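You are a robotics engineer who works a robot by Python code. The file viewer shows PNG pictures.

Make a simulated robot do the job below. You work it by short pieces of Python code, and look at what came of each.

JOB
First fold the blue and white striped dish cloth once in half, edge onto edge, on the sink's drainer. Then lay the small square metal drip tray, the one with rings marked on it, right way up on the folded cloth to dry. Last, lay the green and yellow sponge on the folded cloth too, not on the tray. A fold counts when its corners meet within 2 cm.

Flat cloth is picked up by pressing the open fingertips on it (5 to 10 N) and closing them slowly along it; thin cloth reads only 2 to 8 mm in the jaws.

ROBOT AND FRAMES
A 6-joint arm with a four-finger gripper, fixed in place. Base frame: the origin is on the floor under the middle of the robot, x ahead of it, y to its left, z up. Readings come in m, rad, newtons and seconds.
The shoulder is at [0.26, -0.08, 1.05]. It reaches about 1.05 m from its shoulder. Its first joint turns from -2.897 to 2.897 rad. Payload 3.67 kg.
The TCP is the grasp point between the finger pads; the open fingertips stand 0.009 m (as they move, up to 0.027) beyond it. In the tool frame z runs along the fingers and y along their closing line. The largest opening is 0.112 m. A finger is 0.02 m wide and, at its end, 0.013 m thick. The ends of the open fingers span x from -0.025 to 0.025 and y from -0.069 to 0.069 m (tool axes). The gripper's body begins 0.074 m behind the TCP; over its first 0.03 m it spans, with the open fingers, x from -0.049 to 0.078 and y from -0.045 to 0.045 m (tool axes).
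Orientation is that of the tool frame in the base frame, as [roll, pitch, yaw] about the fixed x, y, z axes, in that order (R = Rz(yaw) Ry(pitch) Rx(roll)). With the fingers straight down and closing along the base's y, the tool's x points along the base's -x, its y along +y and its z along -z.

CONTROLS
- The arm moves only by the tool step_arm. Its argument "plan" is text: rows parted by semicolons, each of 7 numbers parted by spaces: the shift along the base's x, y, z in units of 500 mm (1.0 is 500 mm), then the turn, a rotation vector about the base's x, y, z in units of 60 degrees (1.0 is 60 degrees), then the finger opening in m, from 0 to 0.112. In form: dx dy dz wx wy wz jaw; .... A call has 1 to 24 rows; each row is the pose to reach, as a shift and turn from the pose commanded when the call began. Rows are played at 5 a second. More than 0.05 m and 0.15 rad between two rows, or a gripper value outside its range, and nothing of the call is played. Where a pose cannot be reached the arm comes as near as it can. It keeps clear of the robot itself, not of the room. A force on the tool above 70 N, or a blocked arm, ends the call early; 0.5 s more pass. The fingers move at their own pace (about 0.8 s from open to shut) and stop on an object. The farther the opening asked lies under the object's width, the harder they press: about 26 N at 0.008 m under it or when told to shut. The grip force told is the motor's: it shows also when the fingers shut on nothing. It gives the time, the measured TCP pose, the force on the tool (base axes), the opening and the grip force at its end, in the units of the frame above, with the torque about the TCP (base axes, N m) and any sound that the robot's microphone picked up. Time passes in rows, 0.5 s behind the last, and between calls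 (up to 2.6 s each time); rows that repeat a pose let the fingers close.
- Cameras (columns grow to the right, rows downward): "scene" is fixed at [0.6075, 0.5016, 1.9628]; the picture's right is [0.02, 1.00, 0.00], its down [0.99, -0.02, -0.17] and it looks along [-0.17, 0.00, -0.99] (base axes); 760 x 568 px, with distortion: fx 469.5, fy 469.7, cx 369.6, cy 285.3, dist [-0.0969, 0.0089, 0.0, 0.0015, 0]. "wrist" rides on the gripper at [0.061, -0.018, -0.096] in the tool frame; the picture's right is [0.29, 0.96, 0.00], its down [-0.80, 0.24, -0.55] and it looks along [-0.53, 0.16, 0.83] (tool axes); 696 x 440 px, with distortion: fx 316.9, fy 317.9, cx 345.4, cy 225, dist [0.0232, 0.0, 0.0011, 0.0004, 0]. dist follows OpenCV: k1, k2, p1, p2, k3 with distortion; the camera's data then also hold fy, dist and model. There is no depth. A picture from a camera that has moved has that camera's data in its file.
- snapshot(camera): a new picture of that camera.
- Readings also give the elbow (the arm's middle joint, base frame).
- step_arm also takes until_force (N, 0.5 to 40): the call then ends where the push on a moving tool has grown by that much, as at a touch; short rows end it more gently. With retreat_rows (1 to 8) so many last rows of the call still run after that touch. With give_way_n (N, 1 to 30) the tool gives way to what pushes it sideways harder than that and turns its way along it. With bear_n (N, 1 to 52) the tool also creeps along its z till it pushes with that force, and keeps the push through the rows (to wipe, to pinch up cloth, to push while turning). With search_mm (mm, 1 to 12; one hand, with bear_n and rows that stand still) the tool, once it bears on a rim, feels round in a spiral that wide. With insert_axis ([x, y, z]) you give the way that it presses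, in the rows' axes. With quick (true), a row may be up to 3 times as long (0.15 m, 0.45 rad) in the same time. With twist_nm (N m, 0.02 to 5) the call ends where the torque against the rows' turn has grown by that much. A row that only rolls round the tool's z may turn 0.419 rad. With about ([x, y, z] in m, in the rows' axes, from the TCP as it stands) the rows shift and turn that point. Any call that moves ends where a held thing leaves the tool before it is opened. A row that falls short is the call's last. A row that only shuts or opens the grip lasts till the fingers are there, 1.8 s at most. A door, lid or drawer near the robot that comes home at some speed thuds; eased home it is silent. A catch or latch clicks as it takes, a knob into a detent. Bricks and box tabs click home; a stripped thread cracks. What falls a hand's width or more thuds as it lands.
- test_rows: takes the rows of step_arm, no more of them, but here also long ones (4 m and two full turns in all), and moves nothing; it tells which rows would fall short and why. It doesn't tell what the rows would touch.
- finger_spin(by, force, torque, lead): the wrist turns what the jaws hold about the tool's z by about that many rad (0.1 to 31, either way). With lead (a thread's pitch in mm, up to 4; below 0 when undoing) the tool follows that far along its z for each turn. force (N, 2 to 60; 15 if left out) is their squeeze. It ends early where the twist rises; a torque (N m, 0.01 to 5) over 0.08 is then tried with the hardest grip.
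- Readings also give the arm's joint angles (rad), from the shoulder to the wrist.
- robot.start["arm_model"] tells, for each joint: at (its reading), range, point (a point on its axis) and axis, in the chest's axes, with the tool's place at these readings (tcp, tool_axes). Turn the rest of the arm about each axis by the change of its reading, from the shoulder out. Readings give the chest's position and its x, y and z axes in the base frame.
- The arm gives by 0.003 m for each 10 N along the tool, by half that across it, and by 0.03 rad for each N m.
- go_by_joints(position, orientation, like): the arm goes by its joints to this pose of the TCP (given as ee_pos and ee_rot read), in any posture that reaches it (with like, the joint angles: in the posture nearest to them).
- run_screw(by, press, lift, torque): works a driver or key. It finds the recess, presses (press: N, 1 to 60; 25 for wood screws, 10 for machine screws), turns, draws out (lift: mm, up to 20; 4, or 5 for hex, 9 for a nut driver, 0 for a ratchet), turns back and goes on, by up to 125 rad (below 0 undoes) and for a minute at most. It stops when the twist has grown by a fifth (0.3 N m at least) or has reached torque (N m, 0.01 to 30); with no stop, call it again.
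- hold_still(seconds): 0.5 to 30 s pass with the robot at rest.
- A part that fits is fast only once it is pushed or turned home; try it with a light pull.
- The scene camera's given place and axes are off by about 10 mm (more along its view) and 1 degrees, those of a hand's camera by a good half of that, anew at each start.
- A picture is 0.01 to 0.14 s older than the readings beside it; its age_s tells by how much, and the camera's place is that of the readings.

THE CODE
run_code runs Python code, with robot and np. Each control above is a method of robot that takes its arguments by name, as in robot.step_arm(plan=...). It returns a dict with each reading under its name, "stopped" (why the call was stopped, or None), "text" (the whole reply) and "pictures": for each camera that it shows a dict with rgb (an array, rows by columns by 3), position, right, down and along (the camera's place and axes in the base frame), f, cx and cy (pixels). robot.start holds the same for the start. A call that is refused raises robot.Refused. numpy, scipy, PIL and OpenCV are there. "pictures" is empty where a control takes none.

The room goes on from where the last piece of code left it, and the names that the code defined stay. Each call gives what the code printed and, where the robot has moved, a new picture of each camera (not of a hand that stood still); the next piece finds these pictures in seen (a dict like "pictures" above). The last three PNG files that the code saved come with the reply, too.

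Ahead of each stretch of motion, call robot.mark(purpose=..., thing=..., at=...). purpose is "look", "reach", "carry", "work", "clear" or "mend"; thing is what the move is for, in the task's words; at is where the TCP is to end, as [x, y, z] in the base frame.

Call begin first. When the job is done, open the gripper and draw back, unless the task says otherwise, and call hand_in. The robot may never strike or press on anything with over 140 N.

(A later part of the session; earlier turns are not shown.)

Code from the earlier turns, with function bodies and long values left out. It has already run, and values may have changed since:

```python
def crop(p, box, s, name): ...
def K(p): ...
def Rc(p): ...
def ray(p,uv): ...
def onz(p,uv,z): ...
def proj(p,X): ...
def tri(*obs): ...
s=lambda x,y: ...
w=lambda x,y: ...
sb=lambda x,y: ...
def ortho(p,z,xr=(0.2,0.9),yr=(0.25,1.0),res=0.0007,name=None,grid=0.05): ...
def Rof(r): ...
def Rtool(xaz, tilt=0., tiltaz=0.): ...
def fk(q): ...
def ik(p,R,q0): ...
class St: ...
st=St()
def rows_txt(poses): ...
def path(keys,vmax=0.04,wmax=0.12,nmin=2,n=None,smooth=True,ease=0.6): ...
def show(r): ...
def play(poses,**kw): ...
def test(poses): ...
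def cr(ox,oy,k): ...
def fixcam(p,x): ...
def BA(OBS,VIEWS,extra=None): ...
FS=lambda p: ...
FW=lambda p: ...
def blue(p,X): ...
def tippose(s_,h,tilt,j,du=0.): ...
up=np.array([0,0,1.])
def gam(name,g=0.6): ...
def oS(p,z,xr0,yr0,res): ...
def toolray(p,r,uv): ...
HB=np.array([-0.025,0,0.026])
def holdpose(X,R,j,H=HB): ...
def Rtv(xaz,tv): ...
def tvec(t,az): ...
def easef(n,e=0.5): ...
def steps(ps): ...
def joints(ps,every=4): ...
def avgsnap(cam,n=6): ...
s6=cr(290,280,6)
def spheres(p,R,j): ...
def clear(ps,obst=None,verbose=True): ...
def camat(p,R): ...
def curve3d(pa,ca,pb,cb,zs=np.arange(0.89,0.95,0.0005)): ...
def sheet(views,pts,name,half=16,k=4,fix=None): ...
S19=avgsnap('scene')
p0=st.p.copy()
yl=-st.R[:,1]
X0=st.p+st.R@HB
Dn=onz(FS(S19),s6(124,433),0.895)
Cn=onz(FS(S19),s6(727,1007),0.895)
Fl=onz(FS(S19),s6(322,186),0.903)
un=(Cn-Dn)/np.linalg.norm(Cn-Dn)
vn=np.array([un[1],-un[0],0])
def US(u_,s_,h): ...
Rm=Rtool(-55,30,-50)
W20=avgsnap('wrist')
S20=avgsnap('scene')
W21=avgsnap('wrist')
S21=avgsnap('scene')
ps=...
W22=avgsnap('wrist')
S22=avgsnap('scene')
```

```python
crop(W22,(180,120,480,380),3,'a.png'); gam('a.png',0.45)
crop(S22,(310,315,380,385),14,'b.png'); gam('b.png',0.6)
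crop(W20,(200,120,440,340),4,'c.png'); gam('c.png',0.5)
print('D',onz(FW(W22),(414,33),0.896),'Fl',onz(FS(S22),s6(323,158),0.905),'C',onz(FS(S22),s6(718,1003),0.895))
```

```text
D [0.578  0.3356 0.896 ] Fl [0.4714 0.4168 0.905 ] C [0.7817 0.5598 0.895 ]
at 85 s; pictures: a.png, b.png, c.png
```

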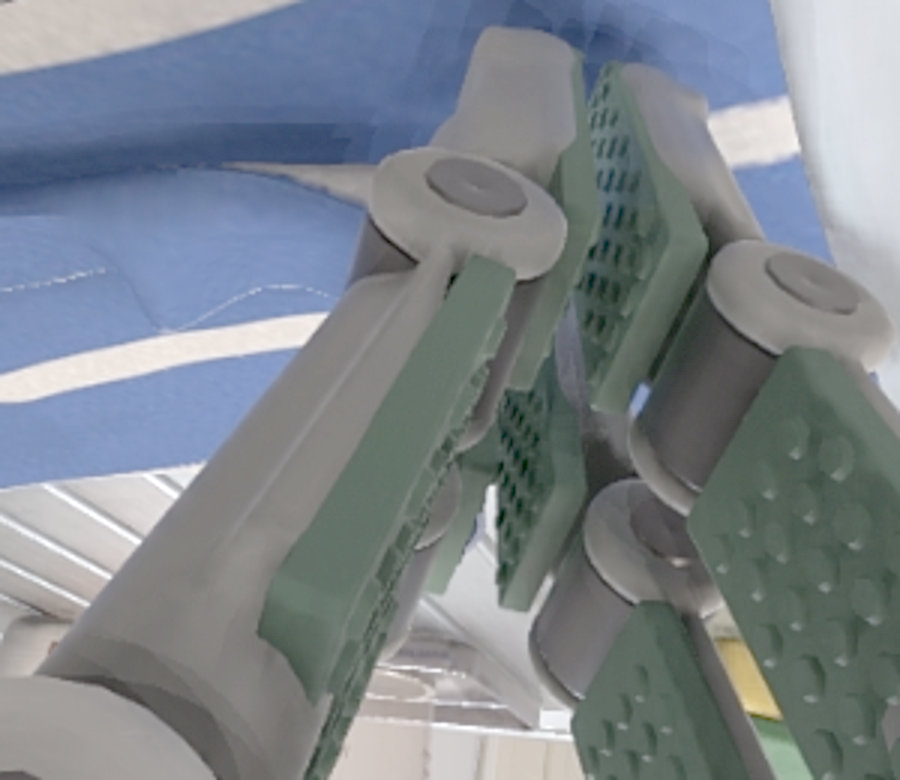

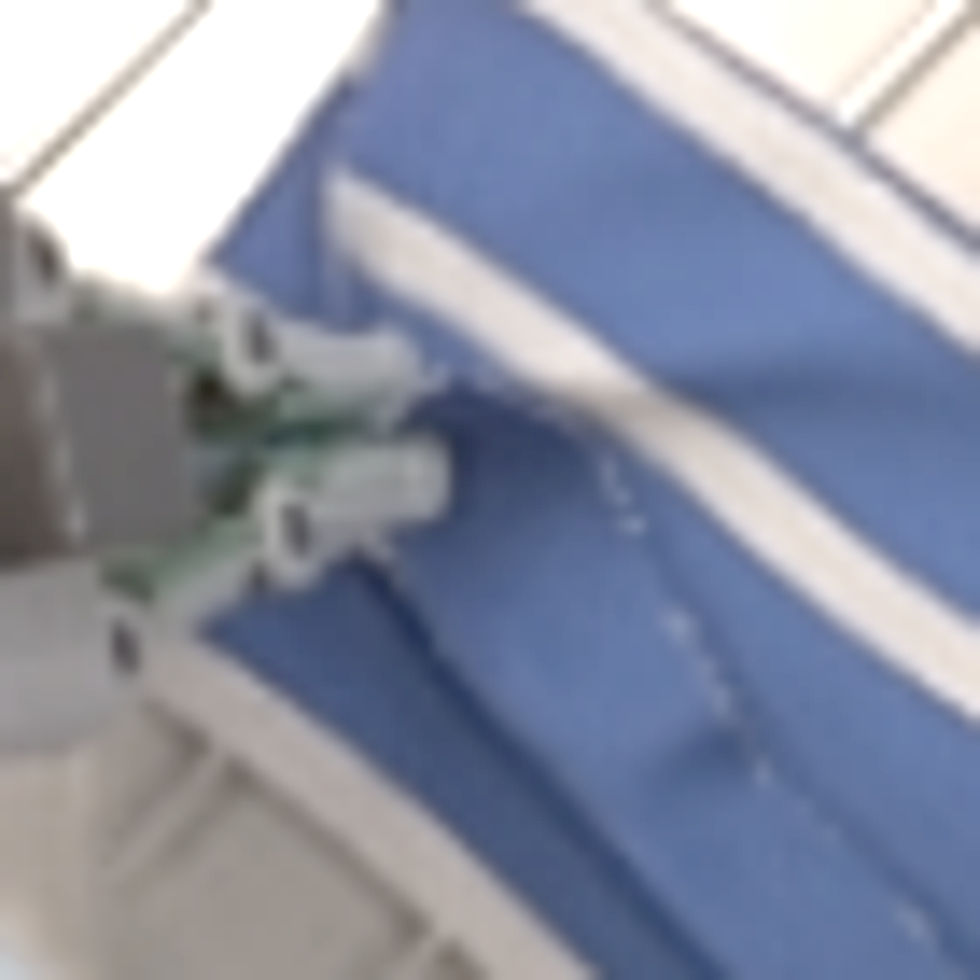

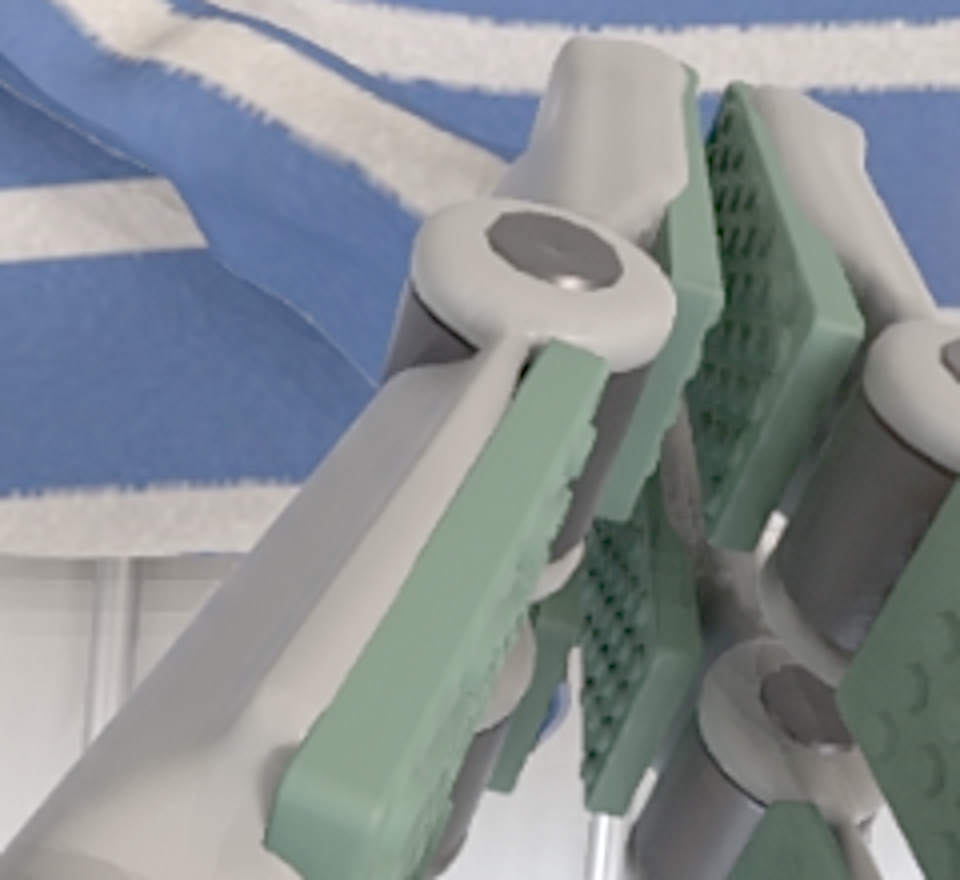

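```python
Dn=np.array([0.578,0.3356,0.895]); Cn=np.array([0.7817,0.5598,0.895]); un=(Cn-Dn)/np.linalg.norm(Cn-Dn); vn=np.array([un[1],-un[0],0])
Xs=st.p+st.R@HB; print((Xs-Dn)@un,(Xs-Dn)@vn)
Re=Rtool(-88,44,112)
ps=path([holdpose(US(0.033,-0.050,0.040),Re,0)],vmax=0.005,wmax=0.07)
print(len(ps),steps(ps)); joints(ps,20)
p,R,_=ps[-1]; print('front tips',p+R@[0.025,0.016,0.026],p+R@[0.025,-0.016,0.026],'cam',p+R@[0.061,-0.018,-0.104])
r=play(ps)
W23=avgsnap('wrist'); crop(W23,(0,0,696,440),1,'a.png'); gam('a.png',0.5)
S23=avgsnap('scene'); crop(S23,(290,280,470,450),6,'b.png'); gam('b.png',0.75)
```

```text
0.04421262109106304 -0.06637641491897113
8 (np.float64(0.0035589245173305167), 0.06465065735712898)
0 [0.5657 0.3784 0.9361] [-0.94  0.44  0.    1.92  0.67  0.57 -1.36] 0.0 wrist [0.589 0.276 1.148]
7 [0.5684 0.358  0.9374] [-0.72  0.49  0.    1.93  1.14  0.81 -1.75] 0.0 wrist [0.63  0.206 1.107]
front tips [0.5446 0.3539 0.9062] [0.5754 0.3579 0.8986] cam [0.6089 0.2472 0.9681]
t 86.8 pos [0.5699, 0.3564, 0.9379] rot [2.823, 0.712, -1.658] F [-0.1, -0.1, 0.2] T [0.01, -0.04, 0.0] gap 0.0027 grip 3.4 stopped None
    joint angles: [-0.717, 0.483, 0.0, 1.936, 1.138, 0.806, -1.752] | joints allow a turn about the tool's z of: [4.712, -1.222]
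at 87 s; pictures: scene, wrist, a.png, b.png
```

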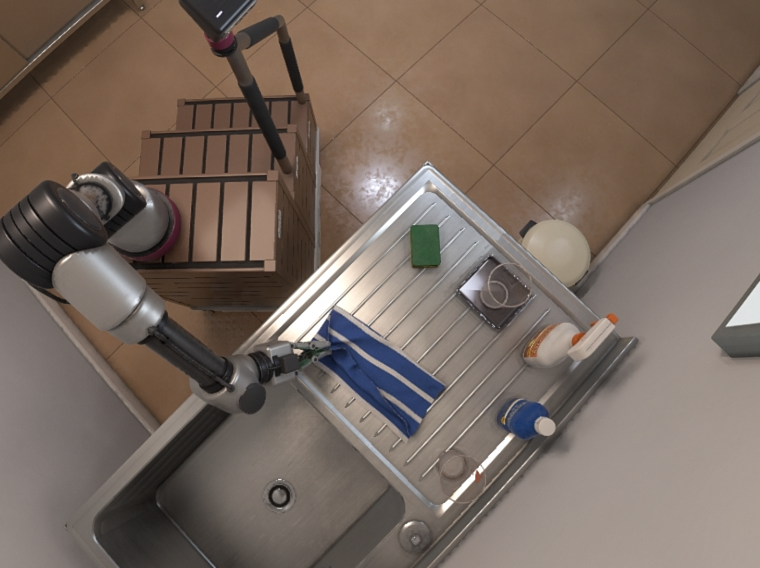

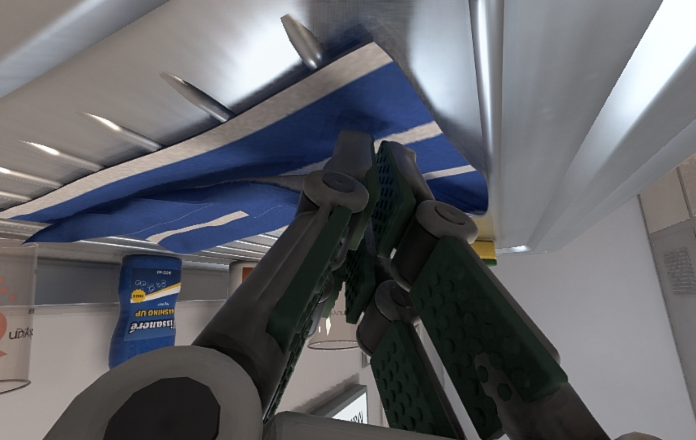

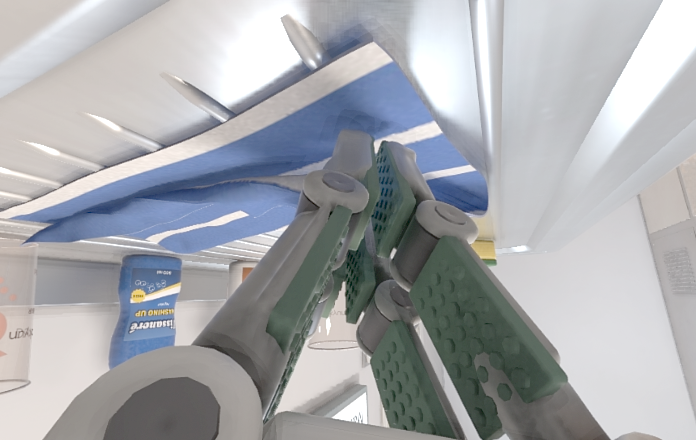

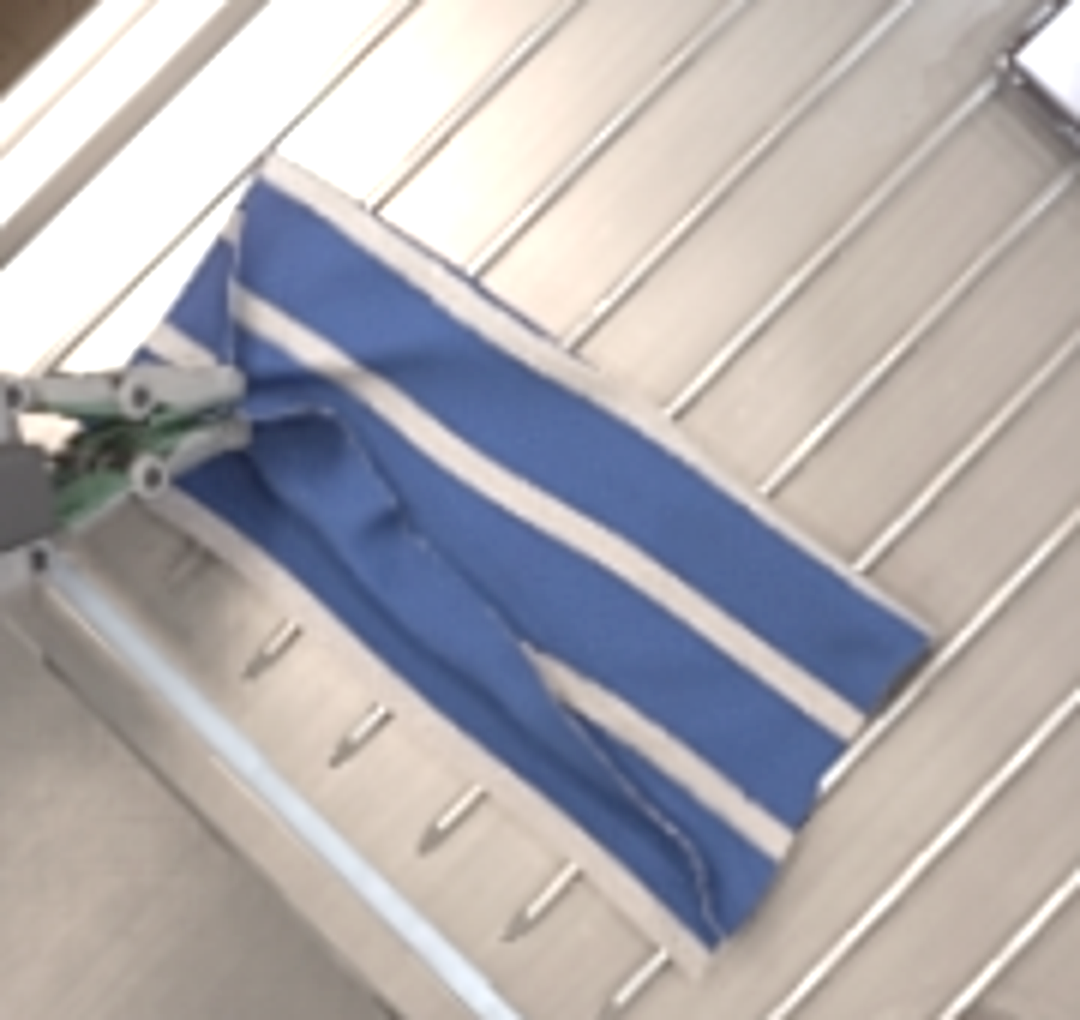

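```python
p0=st.p.copy(); Rn=st.R.copy()
ps=[(p0+vn*a-un*b+up*c,Rn,j) for a,b,c,j in [(0.001,0,0.002,0.010),(0.003,0,0.004,0.018),(0.007,0.001,0.006,0.026),(0.014,0.002,0.007,0.032),(0.022,0.004,0.008,0.036),(0.030,0.007,0.012,0.036),(0.035,0.010,0.022,0.036),(0.037,0.012,0.034,0.036),(0.038,0.013,0.040,0.036)]]
robot.mark(purpose='clear',thing='near corner of the dish cloth',at=[float(v) for v in ps[-1][0]])
r=play(ps); R24=r
W24=avgsnap('wrist'); crop(W24,(0,60,560,400),2,'a.png'); gam('a.png',0.5)
S24=avgsnap('scene'); crop(S24,(290,280,470,450),6,'b.png'); gam('b.png',0.75)
```

```text
t 89.5 pos [0.5862, 0.321, 0.9775] rot [2.82, 0.708, -1.658] F [-1.0, 0.3, -0.1] T [-0.03, 0.01, 0.02] gap 0.0357 grip 0.2 stopped None
    joint angles: [-0.648, 0.401, 0.0, 1.937, 1.042, 0.89, -1.682] | joints allow a turn about the tool's z of: [4.712, -1.222]
at 90 s; pictures: scene, wrist, a.png, b.png
```

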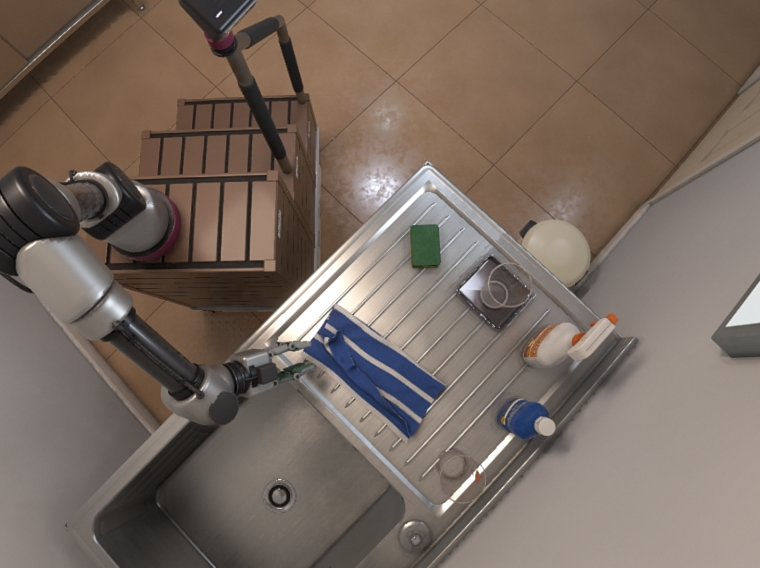

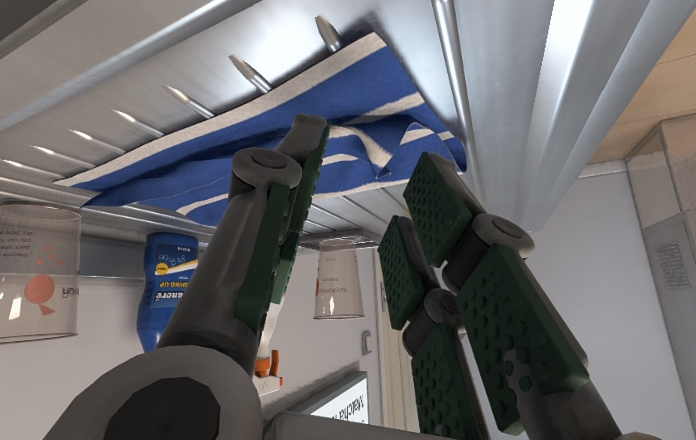

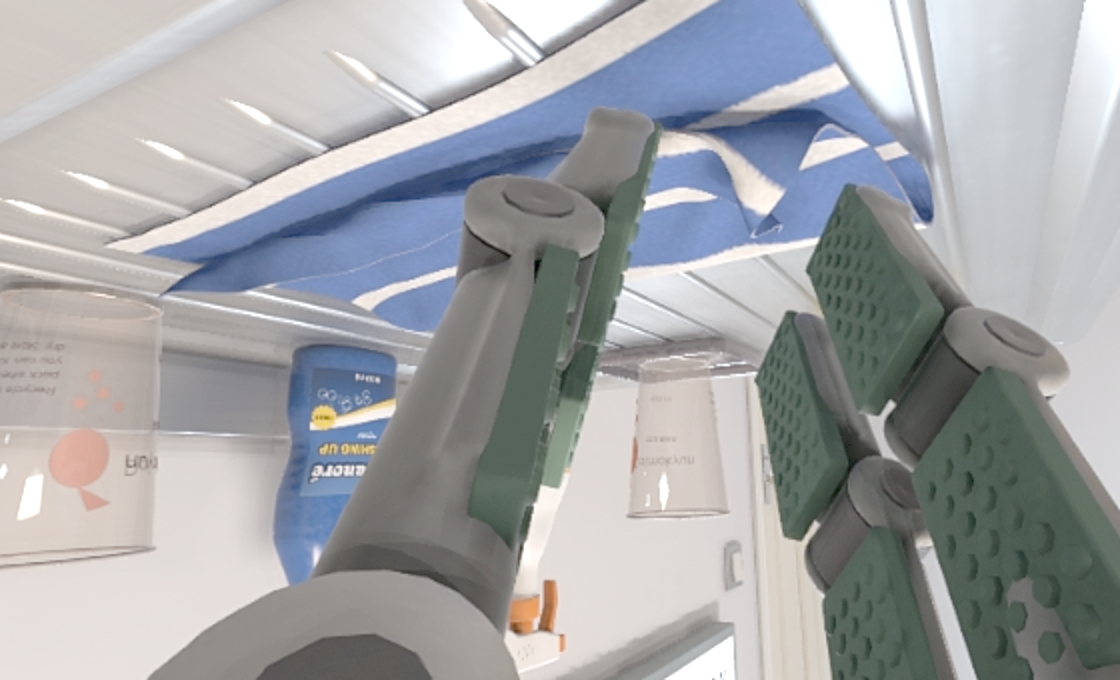

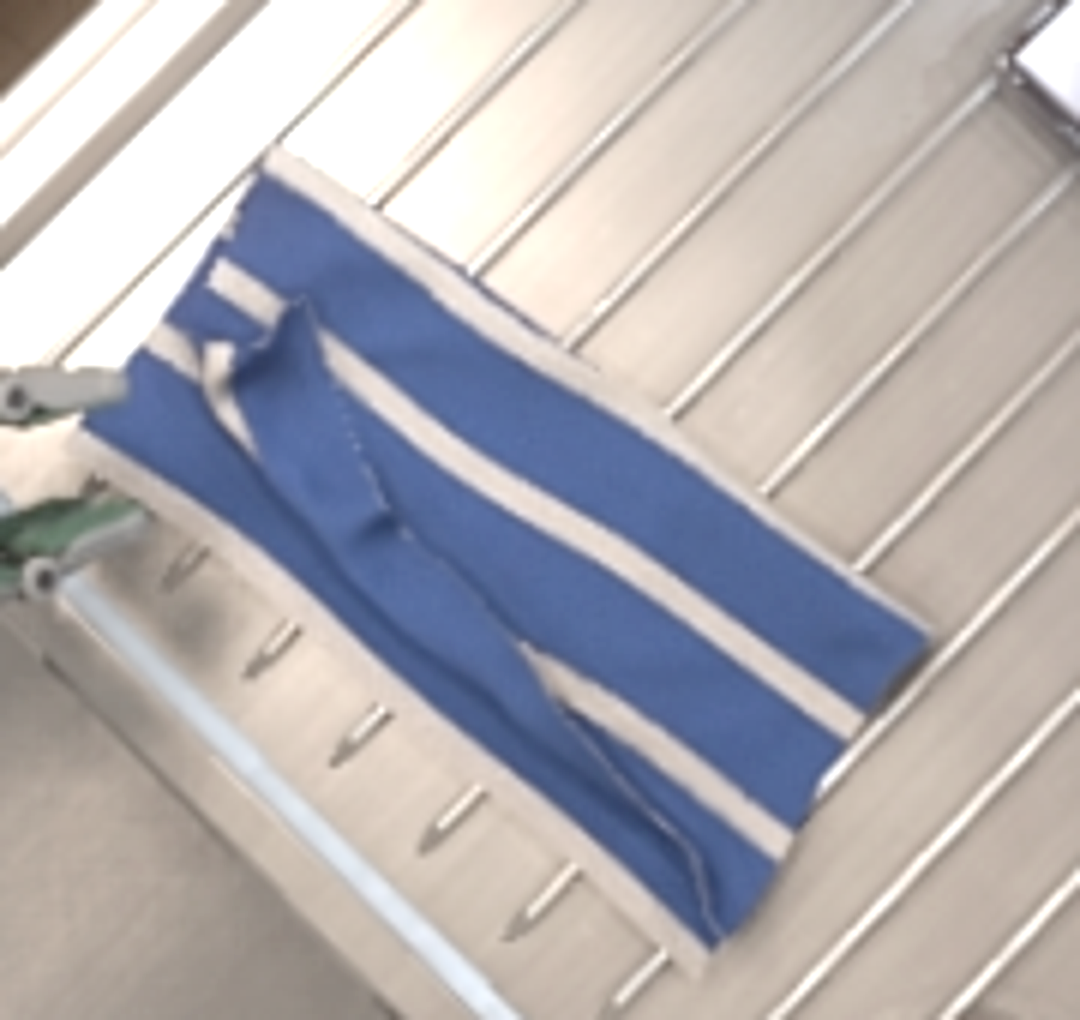

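```python
crop(W24,(300,90,480,210),6,'a.png'); gam('a.png',0.5)
crop(S24,(305,315,375,385),14,'b.png'); gam('b.png',0.6)
crop(W24,(60,120,300,240),5,'c.png'); gam('c.png',0.5)
```

```text
at 90 s; pictures: a.png, b.png, c.png
```

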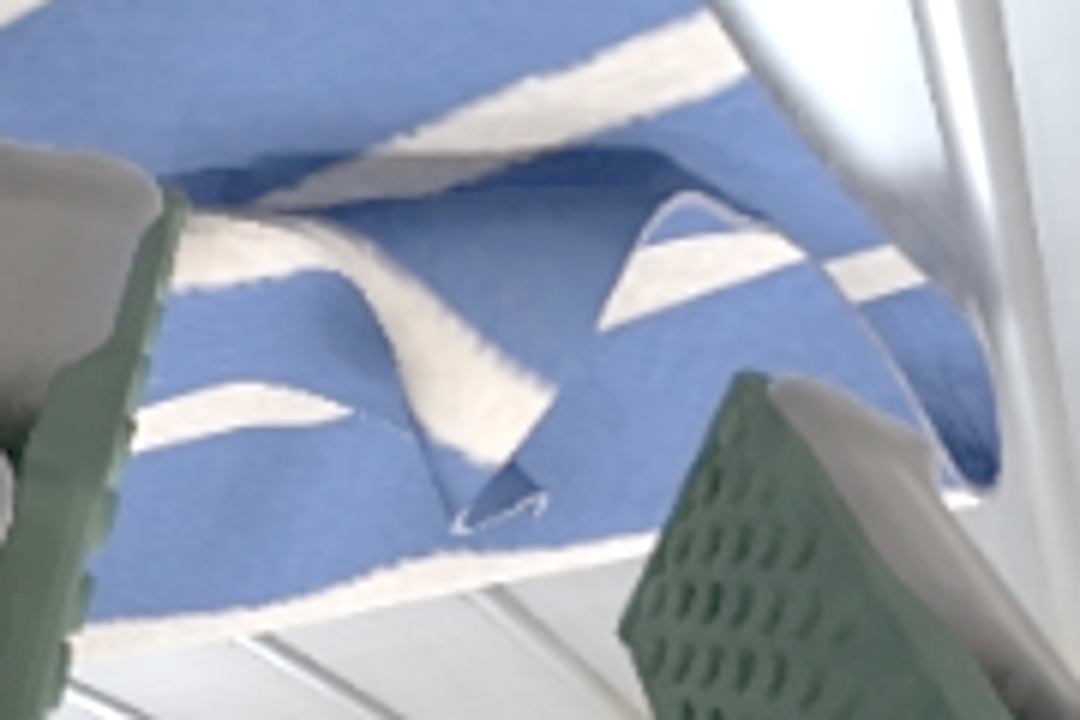

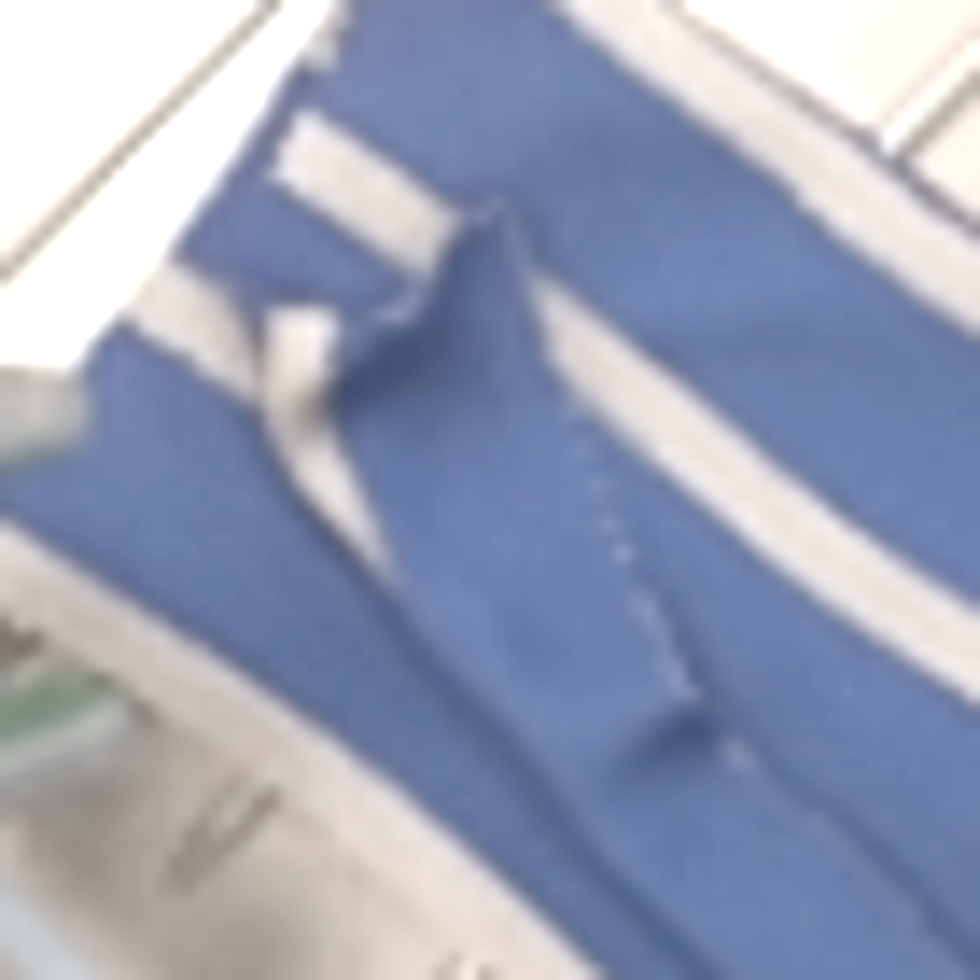

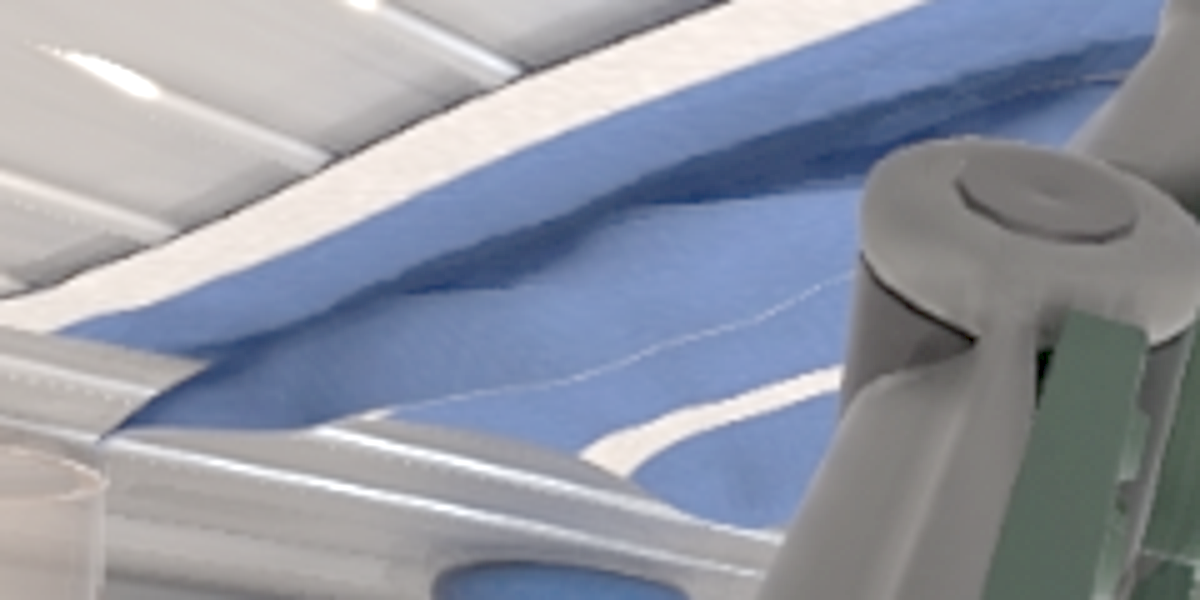

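```python
wa=cr(300,90,6); wc=cr(60,120,5); sb2=cr(305,315,14); WC=FW(W24); SC=FS(S24)
Dn=onz(WC,(374.5,31),0.896); Cn=onz(SC,s6(695,977),0.896); un=(Cn-Dn)/np.linalg.norm(Cn-Dn); vn=np.array([un[1],-un[0],0]); print('D',Dn,'C',Cn,onz(WC,(53,182),0.896),un,vn, WC['position'])
def us(X): return np.round([(X-Dn)@un,(X-Dn)@vn,X[2]-0.896],4)
for k,(a,b) in {'s1 lo':(sb2(265,310),wa(557,390)),'s1 hi':(sb2(333,310),wa(497,470)),'top':(sb2(400,318),wa(460,530)),'tip':(sb2(502,200),wa(545,497)),'s2 a':(sb2(272,175),wa(772,228)),'s2 b':(sb2(305,110),wa(805,257)),'B':(s6(720,945),wc(102,438)),'Fl':(s6(275,147),wa(990,492))}.items():
    X,e=tri((SC,a),(WC,b)); print(k,X,us(X),np.round(e,4))
def curve3d(pa,ca,pb,cb,zs=np.arange(0.895,0.95,0.0005)):
    cb=np.array(cb,float); t=np.linspace(0,len(cb)-1,400); cbb=np.array([np.interp(t,np.arange(len(cb)),cb[:,i]) for i in (0,1)]).T
    for uv in ca:
        X=np.array([onz(pa,uv,z) for z in zs]); d=np.linalg.norm(proj(pb,X)[:,None]-cbb[None],axis=2).min(1); i=d.argmin(); print(np.round(uv,1),X[i],us(X[i]),round(d[i],2))
print('hem edge'); curve3d(SC,[s6(*q) for q in [(705,900),(690,850),(640,790),(590,735),(555,690),(525,645),(480,595),(415,540)]],WC,[wc(*q) for q in [(102,438),(200,430),(315,428),(400,408),(500,392),(575,378),(660,345),(760,318),(850,275),(950,240)]])
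print('crease'); [print(us(onz(SC,s6(*q),0.902))) for q in [(215,410),(270,490),(330,560),(400,640),(500,710),(600,800),(690,910)]]
print('edge A'); [print(us(onz(SC,s6(*q),0.906))) for q in [(320,350),(355,440),(385,505)]];
```

```text
D [0.5775 0.3196 0.896 ] C [0.7722 0.5515 0.896 ] [0.7707 0.5486 0.896 ] [0.6429 0.7659 0.    ] [ 0.7659 -0.6429  0.    ] [0.6279 0.2232 0.9996]
s1 lo [0.5415 0.3741 0.9197] [ 0.0186 -0.0626  0.0237] [0.0005 0.0005]
s1 hi [0.5422 0.3854 0.9235] [ 0.0277 -0.0694  0.0275] [0.0008 0.0008]
top [0.5428 0.3958 0.9261] [ 0.036  -0.0757  0.0301] [0.0002 0.0002]
tip [0.5237 0.4109 0.9143] [ 0.0353 -0.1     0.0183] [0. 0.]
s2 a [0.5177 0.3721 0.8997] [ 0.0018 -0.0796  0.0037] [0.0006 0.0006]
s2 b [0.5081 0.3779 0.8984] [ 0.0001 -0.0907  0.0024] [0.0006 0.0006]
B [0.7564 0.5604 0.9137] [ 0.2994 -0.0178  0.0177] [0.0019 0.0019]
Fl [0.4681 0.3995 0.9122] [-0.0091 -0.1352  0.0162] [0.0002 0.0002]
hem edge
[407.1 429.6] [0.7424 0.5547 0.9135] [ 0.2861 -0.0249  0.0175] 0.13
[404.6 421.2] [0.7248 0.5496 0.913 ] [ 0.2709 -0.0351  0.017 ] 0.09
[396.2 411.2] [0.7034 0.5319 0.913 ] [ 0.2436 -0.0401  0.017 ] 0.25
[387.9 402.1] [0.6837 0.5141 0.9135] [ 0.2173 -0.0438  0.0175] 0.1
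[382.1 394.6] [0.6677 0.5017 0.9115] [ 0.1974 -0.0481  0.0155] 0.3
[377.1 387.1] [0.6516 0.4909 0.908 ] [ 0.1789 -0.0534  0.012 ] 0.24
[369.6 378.8] [0.6336 0.4746 0.904 ] [ 0.1548 -0.0567  0.008 ] 0.23
[358.8 369.6] [0.6134 0.4508 0.9045] [ 0.1236 -0.0569  0.0085] 6.19
crease
[ 0.0355 -0.046   0.006 ]
[ 0.0704 -0.0365  0.006 ]
[ 0.104  -0.0311  0.006 ]
[ 0.1425 -0.0253  0.006 ]
[ 0.1869 -0.0292  0.006 ]
[ 0.2356 -0.0275  0.006 ]
[ 0.2856 -0.0179  0.006 ]
edge A
[ 0.0518 -0.0881  0.01  ]
[ 0.0831 -0.0709  0.01  ]
[ 0.1069 -0.0597  0.01  ]
at 90 s; pictures: none, as the robot has not moved
```

```python
def ext(j): return 0.027-0.06*(1-np.sqrt(1-((j/2-0.013)/0.06)**2))
def padpose(X,R,j,sy=1): return (np.array(X)-R@np.array([0,sy*j/2,ext(j)]),R,j)
RP=Rtool(-150,12,-60); dP=np.array([np.cos(np.radians(-60)),np.sin(np.radians(-60)),0])
XP=np.array([0.5372,0.4278,0.909])
pe=padpose(XP+up*0.035,RP,0.07)[0]
ps=[]
for i,k in enumerate(easef(14,0.5)):
    ps.append((st.p+(pe-st.p)*k+up*0.012*np.sin(np.pi*k),Rtv(-88-62*k,tvec(44,112)*(1-k)+tvec(12,-60)*k),min(0.07,0.036+0.005*(i+1))))
print(steps(ps)); joints(ps); clear(ps)
robot.mark(purpose='reach',thing='turned-back near corner of the dish cloth',at=[float(v) for v in padpose(XP,RP,0.07)[0]])
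r=play(ps); R25=r
W25=avgsnap('wrist'); crop(W25,(200,0,560,300),3,'a.png'); gam('a.png',0.5)
```

```text
(np.float64(0.007786356256163618), 0.12880725420312092)
0 [0.5862 0.3263 0.9788] [-0.67  0.4   0.    1.93  0.99  0.86 -1.58] 0.0 wrist [0.645 0.181 1.156]
4 [0.5761 0.3486 0.9864] [-0.87  0.36  0.    1.89  0.59  0.76 -0.79] 0.0 wrist [0.613 0.252 1.199]
8 [0.5636 0.3765 0.985 ] [-1.08  0.41  0.    1.81  0.1   0.83  0.14] 0.0 wrist [0.569 0.351 1.22 ]
12 [0.5535 0.3988 0.9754] [-1.2   0.52  0.    1.7  -0.16  1.02  0.72] 0.0 wrist [0.533 0.432 1.209]
13 [0.5519 0.4023 0.9736] [-1.21  0.54  0.    1.68 -0.18  1.06  0.79] 0.0 wrist [0.527 0.445 1.205]
{'cup2': (0.272, 13), 'cup': (0.251, 13), 'blue': (0.297, 13), 'spray': (0.298, 13)}
t 92.9 pos [0.5529, 0.4015, 0.9732] rot [-2.93, 0.0, -2.622] F [0.3, 0.2, 0.1] T [-0.06, 0.0, 0.0] gap 0.0702 grip 0.0 stopped None
    joint angles: [-1.216, 0.541, 0.0, 1.682, -0.187, 1.061, 0.801] | joints allow a turn about the tool's z of: [2.094, -3.665]
at 93 s; pictures: scene, wrist, a.png
```

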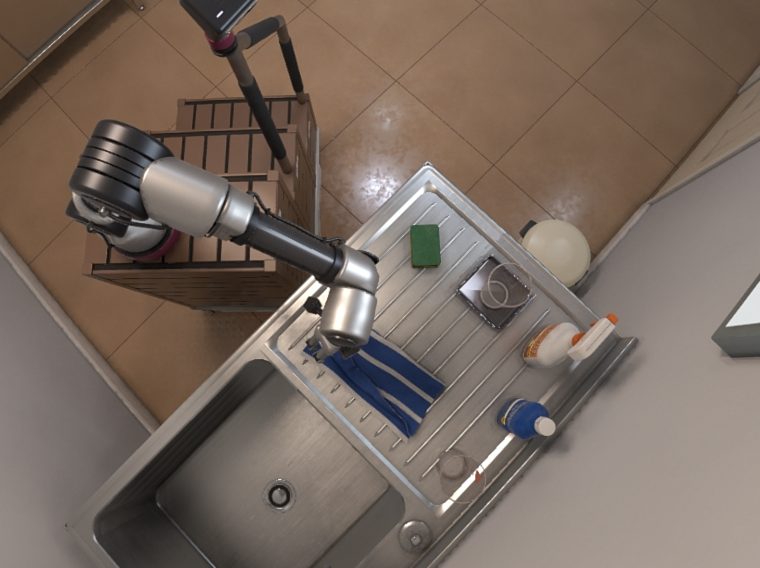

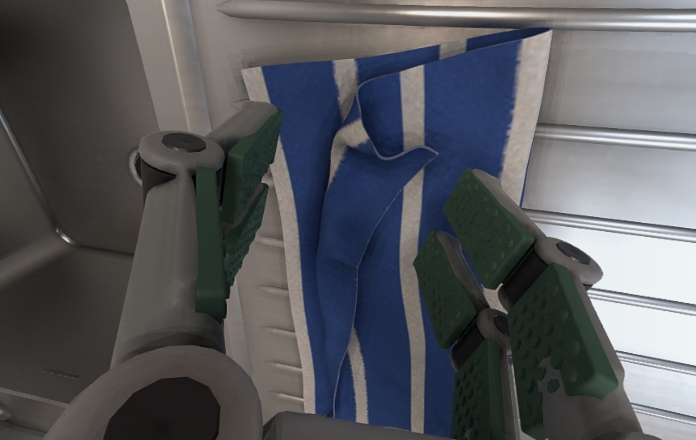

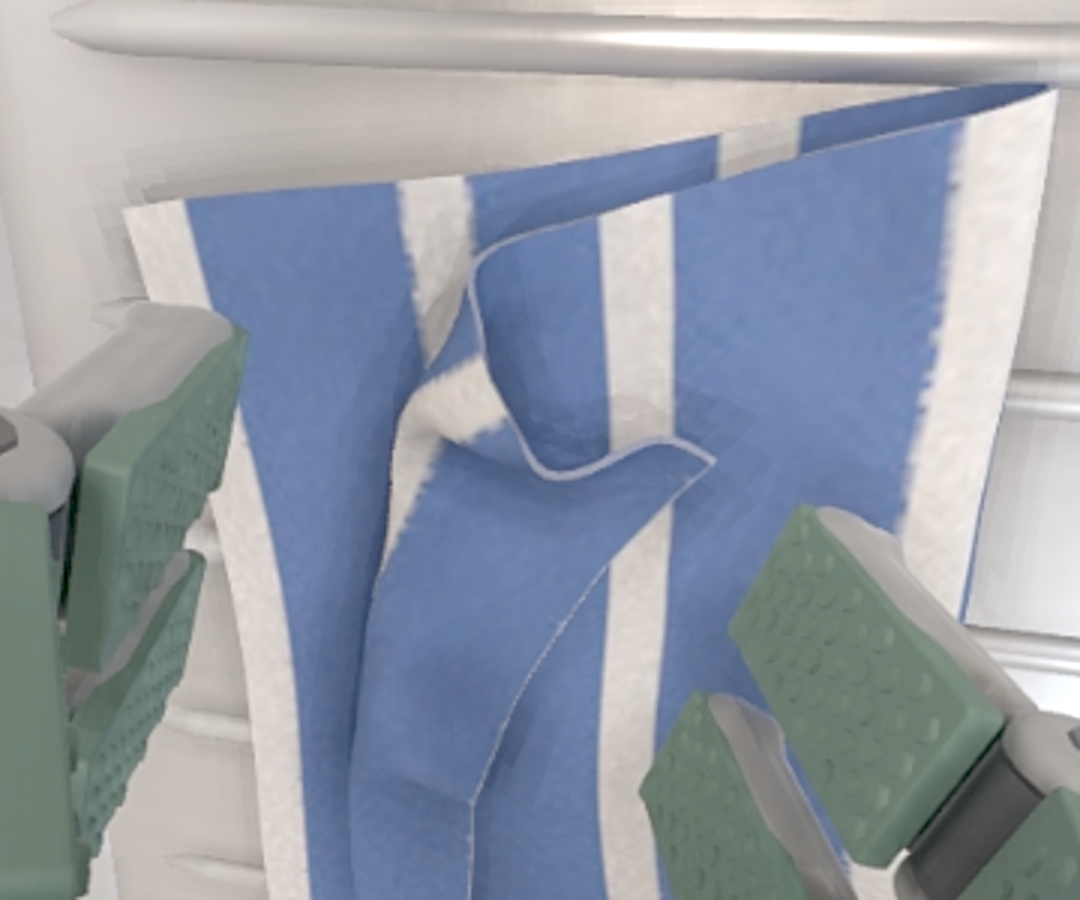

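```python
w25=cr(200,0,3); A_=FW(W25); B_=FW(W24)
X,e=tri((A_,w25(716,461)),(B_,wa(545,497))); print('tip',X,us(X),e)
X,e=tri((A_,w25(123,209)),(B_,(374.5,31))); print('D',X,us(X),e)
print('stripe2 rear'); curve3d(A_,[w25(*q) for q in [(673,260),(674,350),(673,520),(665,620),(660,720)]],FS(S24),[s6(*q) for q in [(222,257),(283,302),(325,335),(400,398),(480,460),(560,505)]])
print('AB edge'); curve3d(A_,[w25(*q) for q in [(672,502),(608,567),(545,650),(500,735),(473,800)]],FS(S24),[s6(*q) for q in [(302,298),(320,350),(340,395),(355,440),(385,505),(415,540)]])
print('stripe3 front'); curve3d(A_,[w25(*q) for q in [(955,160),(940,300),(915,440),(900,530)]],FS(S24),[s6(*q) for q in [(262,173),(330,215),(400,272),(470,322),(560,372)]])
```

```text
tip [0.5233 0.4128 0.9138] [ 0.0365 -0.1015  0.0178] [0.0005866814696146481, 0.0005866814696144087]
D [0.5783 0.3181 0.8976] [-0.0006  0.0016  0.0016] [2.5925237215369912e-05, 2.5925237215475226e-05]
stripe2 rear
[424.   86.3] [0.5128 0.3865 0.896 ] [ 0.0097 -0.0926 -0.    ] 0.38
[424.3 116.3] [0.5151 0.3897 0.9495] [ 0.0136 -0.0929  0.0535] 0.55
[424. 173.] [0.5273 0.4066 0.949 ] [ 0.0344 -0.0944  0.053 ] 0.66
[421.3 206.3] [0.5362 0.4172 0.9495] [ 0.0482 -0.0944  0.0535] 0.47
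[419.7 239.7] [0.5459 0.4294 0.9495] [ 0.0638 -0.0948  0.0535] 0.6
AB edge
[423.7 167. ] [0.5318 0.4127 0.92  ] [ 0.0419 -0.0949  0.024 ] 0.02
[402.3 188.7] [0.5496 0.4187 0.9085] [ 0.058  -0.0852  0.0125] 0.01
[381.3 216.3] [0.5714 0.4268 0.903 ] [ 0.0782 -0.0737  0.007 ] 0.04
[366.3 244.7] [0.5885 0.4344 0.9085] [ 0.095  -0.0655  0.0125] 0.06
[357.3 266.3] [0.5977 0.4391 0.918 ] [ 0.1045 -0.0614  0.022 ] 0.04
stripe3 front
[518.  53.] [0.4799 0.3969 0.9255] [-0.0035 -0.1245  0.0295] 0.01
[513.   99.7] [0.4885 0.411  0.922 ] [ 0.0128 -0.127   0.026 ] 0.03
[504.7 146.3] [0.4999 0.4275 0.9165] [ 0.0328 -0.1289  0.0205] 0.04
[499.7 176.3] [0.5084 0.4374 0.919 ] [ 0.0458 -0.1287  0.023 ] 0.05
at 93 s; pictures: none, as the robot has not moved
```

```python
robot.mark(purpose='work',thing='turned-back near corner of the dish cloth',at=[float(v) for v in padpose(XP+dP*0.05+up*0.01,RP,0.07)[0]])
def pp(d,h,R=RP,j=0.07): 
    X=XP+dP*d; X[2]=0.896+h; return padpose(X,R,j)
ps=[pp(*q) for q in [(0,0.044),(0,0.036),(0,0.027),(0,0.019),(0.001,0.013),(0.004,0.011),(0.010,0.011),(0.017,0.012),(0.024,0.014),(0.031,0.017),(0.038,0.020),(0.044,0.022),(0.048,0.023)]]
r=play(ps)
W26=avgsnap('wrist'); crop(W26,(200,0,560,300),3,'a.png'); gam('a.png',0.5)
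S26=avgsnap('scene'); crop(S26,(290,280,470,450),6,'b.png'); gam('b.png',0.75)
```

```text
t 95.8 pos [0.577, 0.359, 0.9493] rot [-2.931, 0.0, -2.622] F [0.2, -0.5, -0.6] T [0.03, -0.01, -0.01] gap 0.0702 grip 0.1 stopped None
    joint angles: [-1.148, 0.52, 0.0, 1.798, -0.209, 0.958, 0.761] | joints allow a turn about the tool's z of: [2.269, -3.665]
at 96 s; pictures: scene, wrist, a.png, b.png
```

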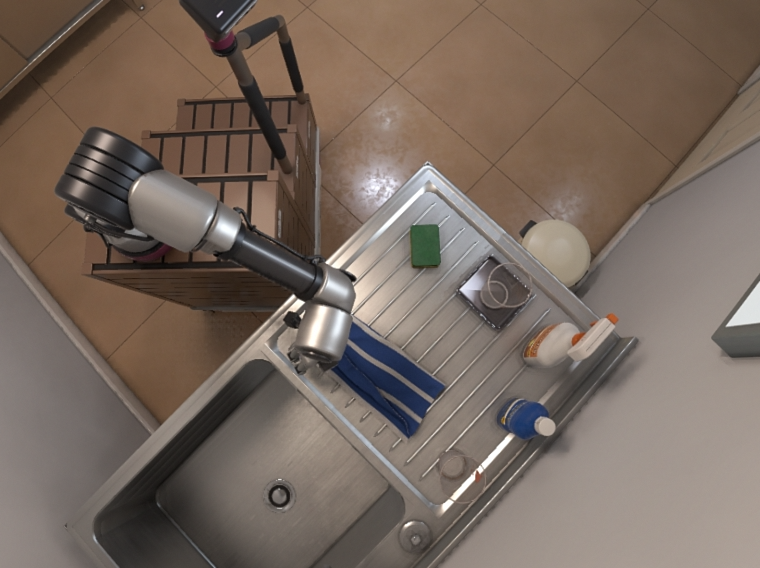

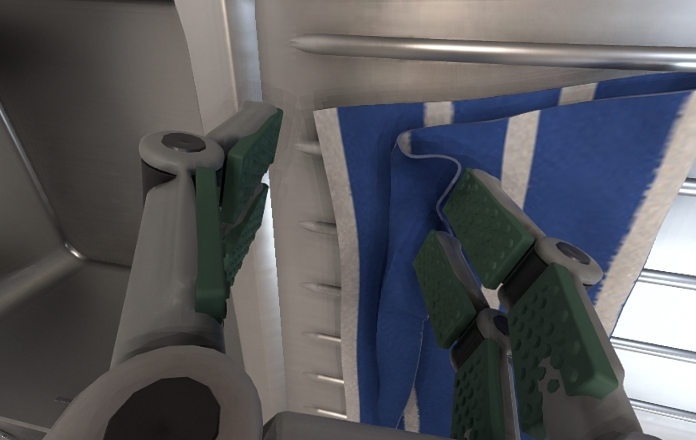

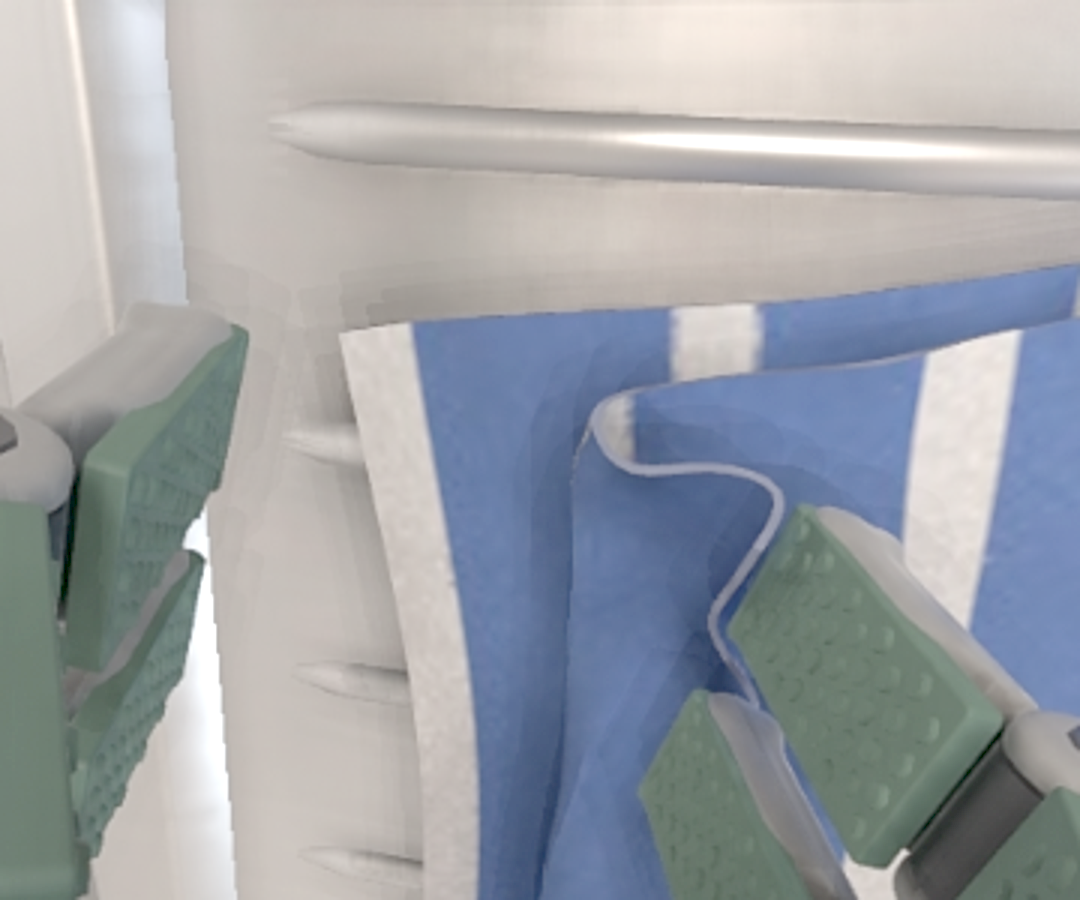

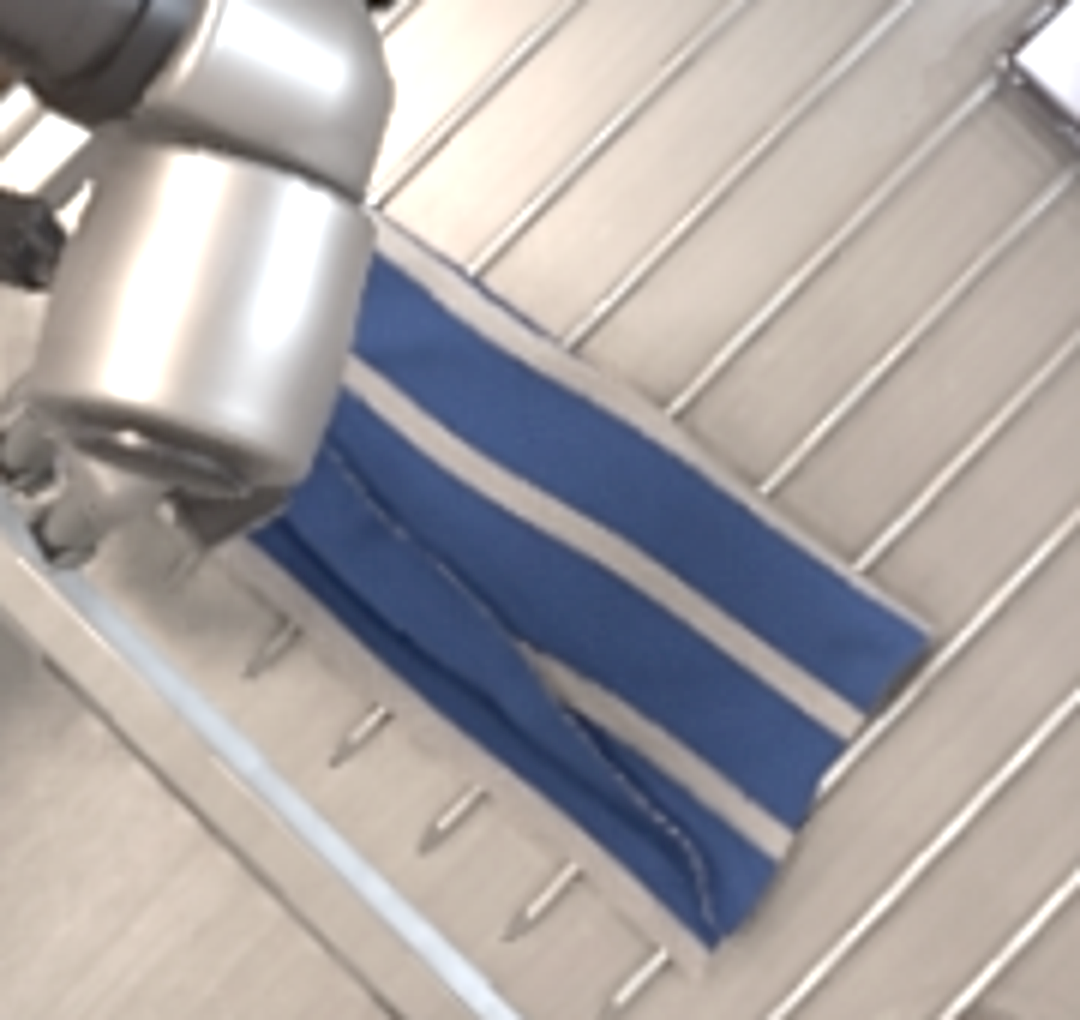

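```python
ps=[pp(*q) for q in [(0.051,0.022),(0.056,0.020),(0.062,0.0185),(0.068,0.017),(0.074,0.016),(0.079,0.015),(0.082,0.015)]]
robot.mark(purpose='work',thing='turned-back near corner of the dish cloth',at=[float(v) for v in ps[-1][0]])
r=play(ps)
W27=avgsnap('wrist'); crop(W27,(240,40,600,340),3,'a.png'); gam('a.png',0.5)
S27=avgsnap('scene'); crop(S27,(290,280,470,450),6,'b.png'); gam('b.png',0.75)
```

```text
t 97.6 pos [0.5942, 0.3304, 0.9404] rot [-2.931, 0.0, -2.622] F [-0.9, -0.5, -0.6] T [-0.02, -0.01, 0.0] gap 0.0702 grip 0.0 stopped None
    joint angles: [-1.098, 0.503, 0.0, 1.861, -0.225, 0.906, 0.728] | joints allow a turn about the tool's z of: [2.269, -3.665]
at 98 s; pictures: scene, wrist, a.png, b.png
```

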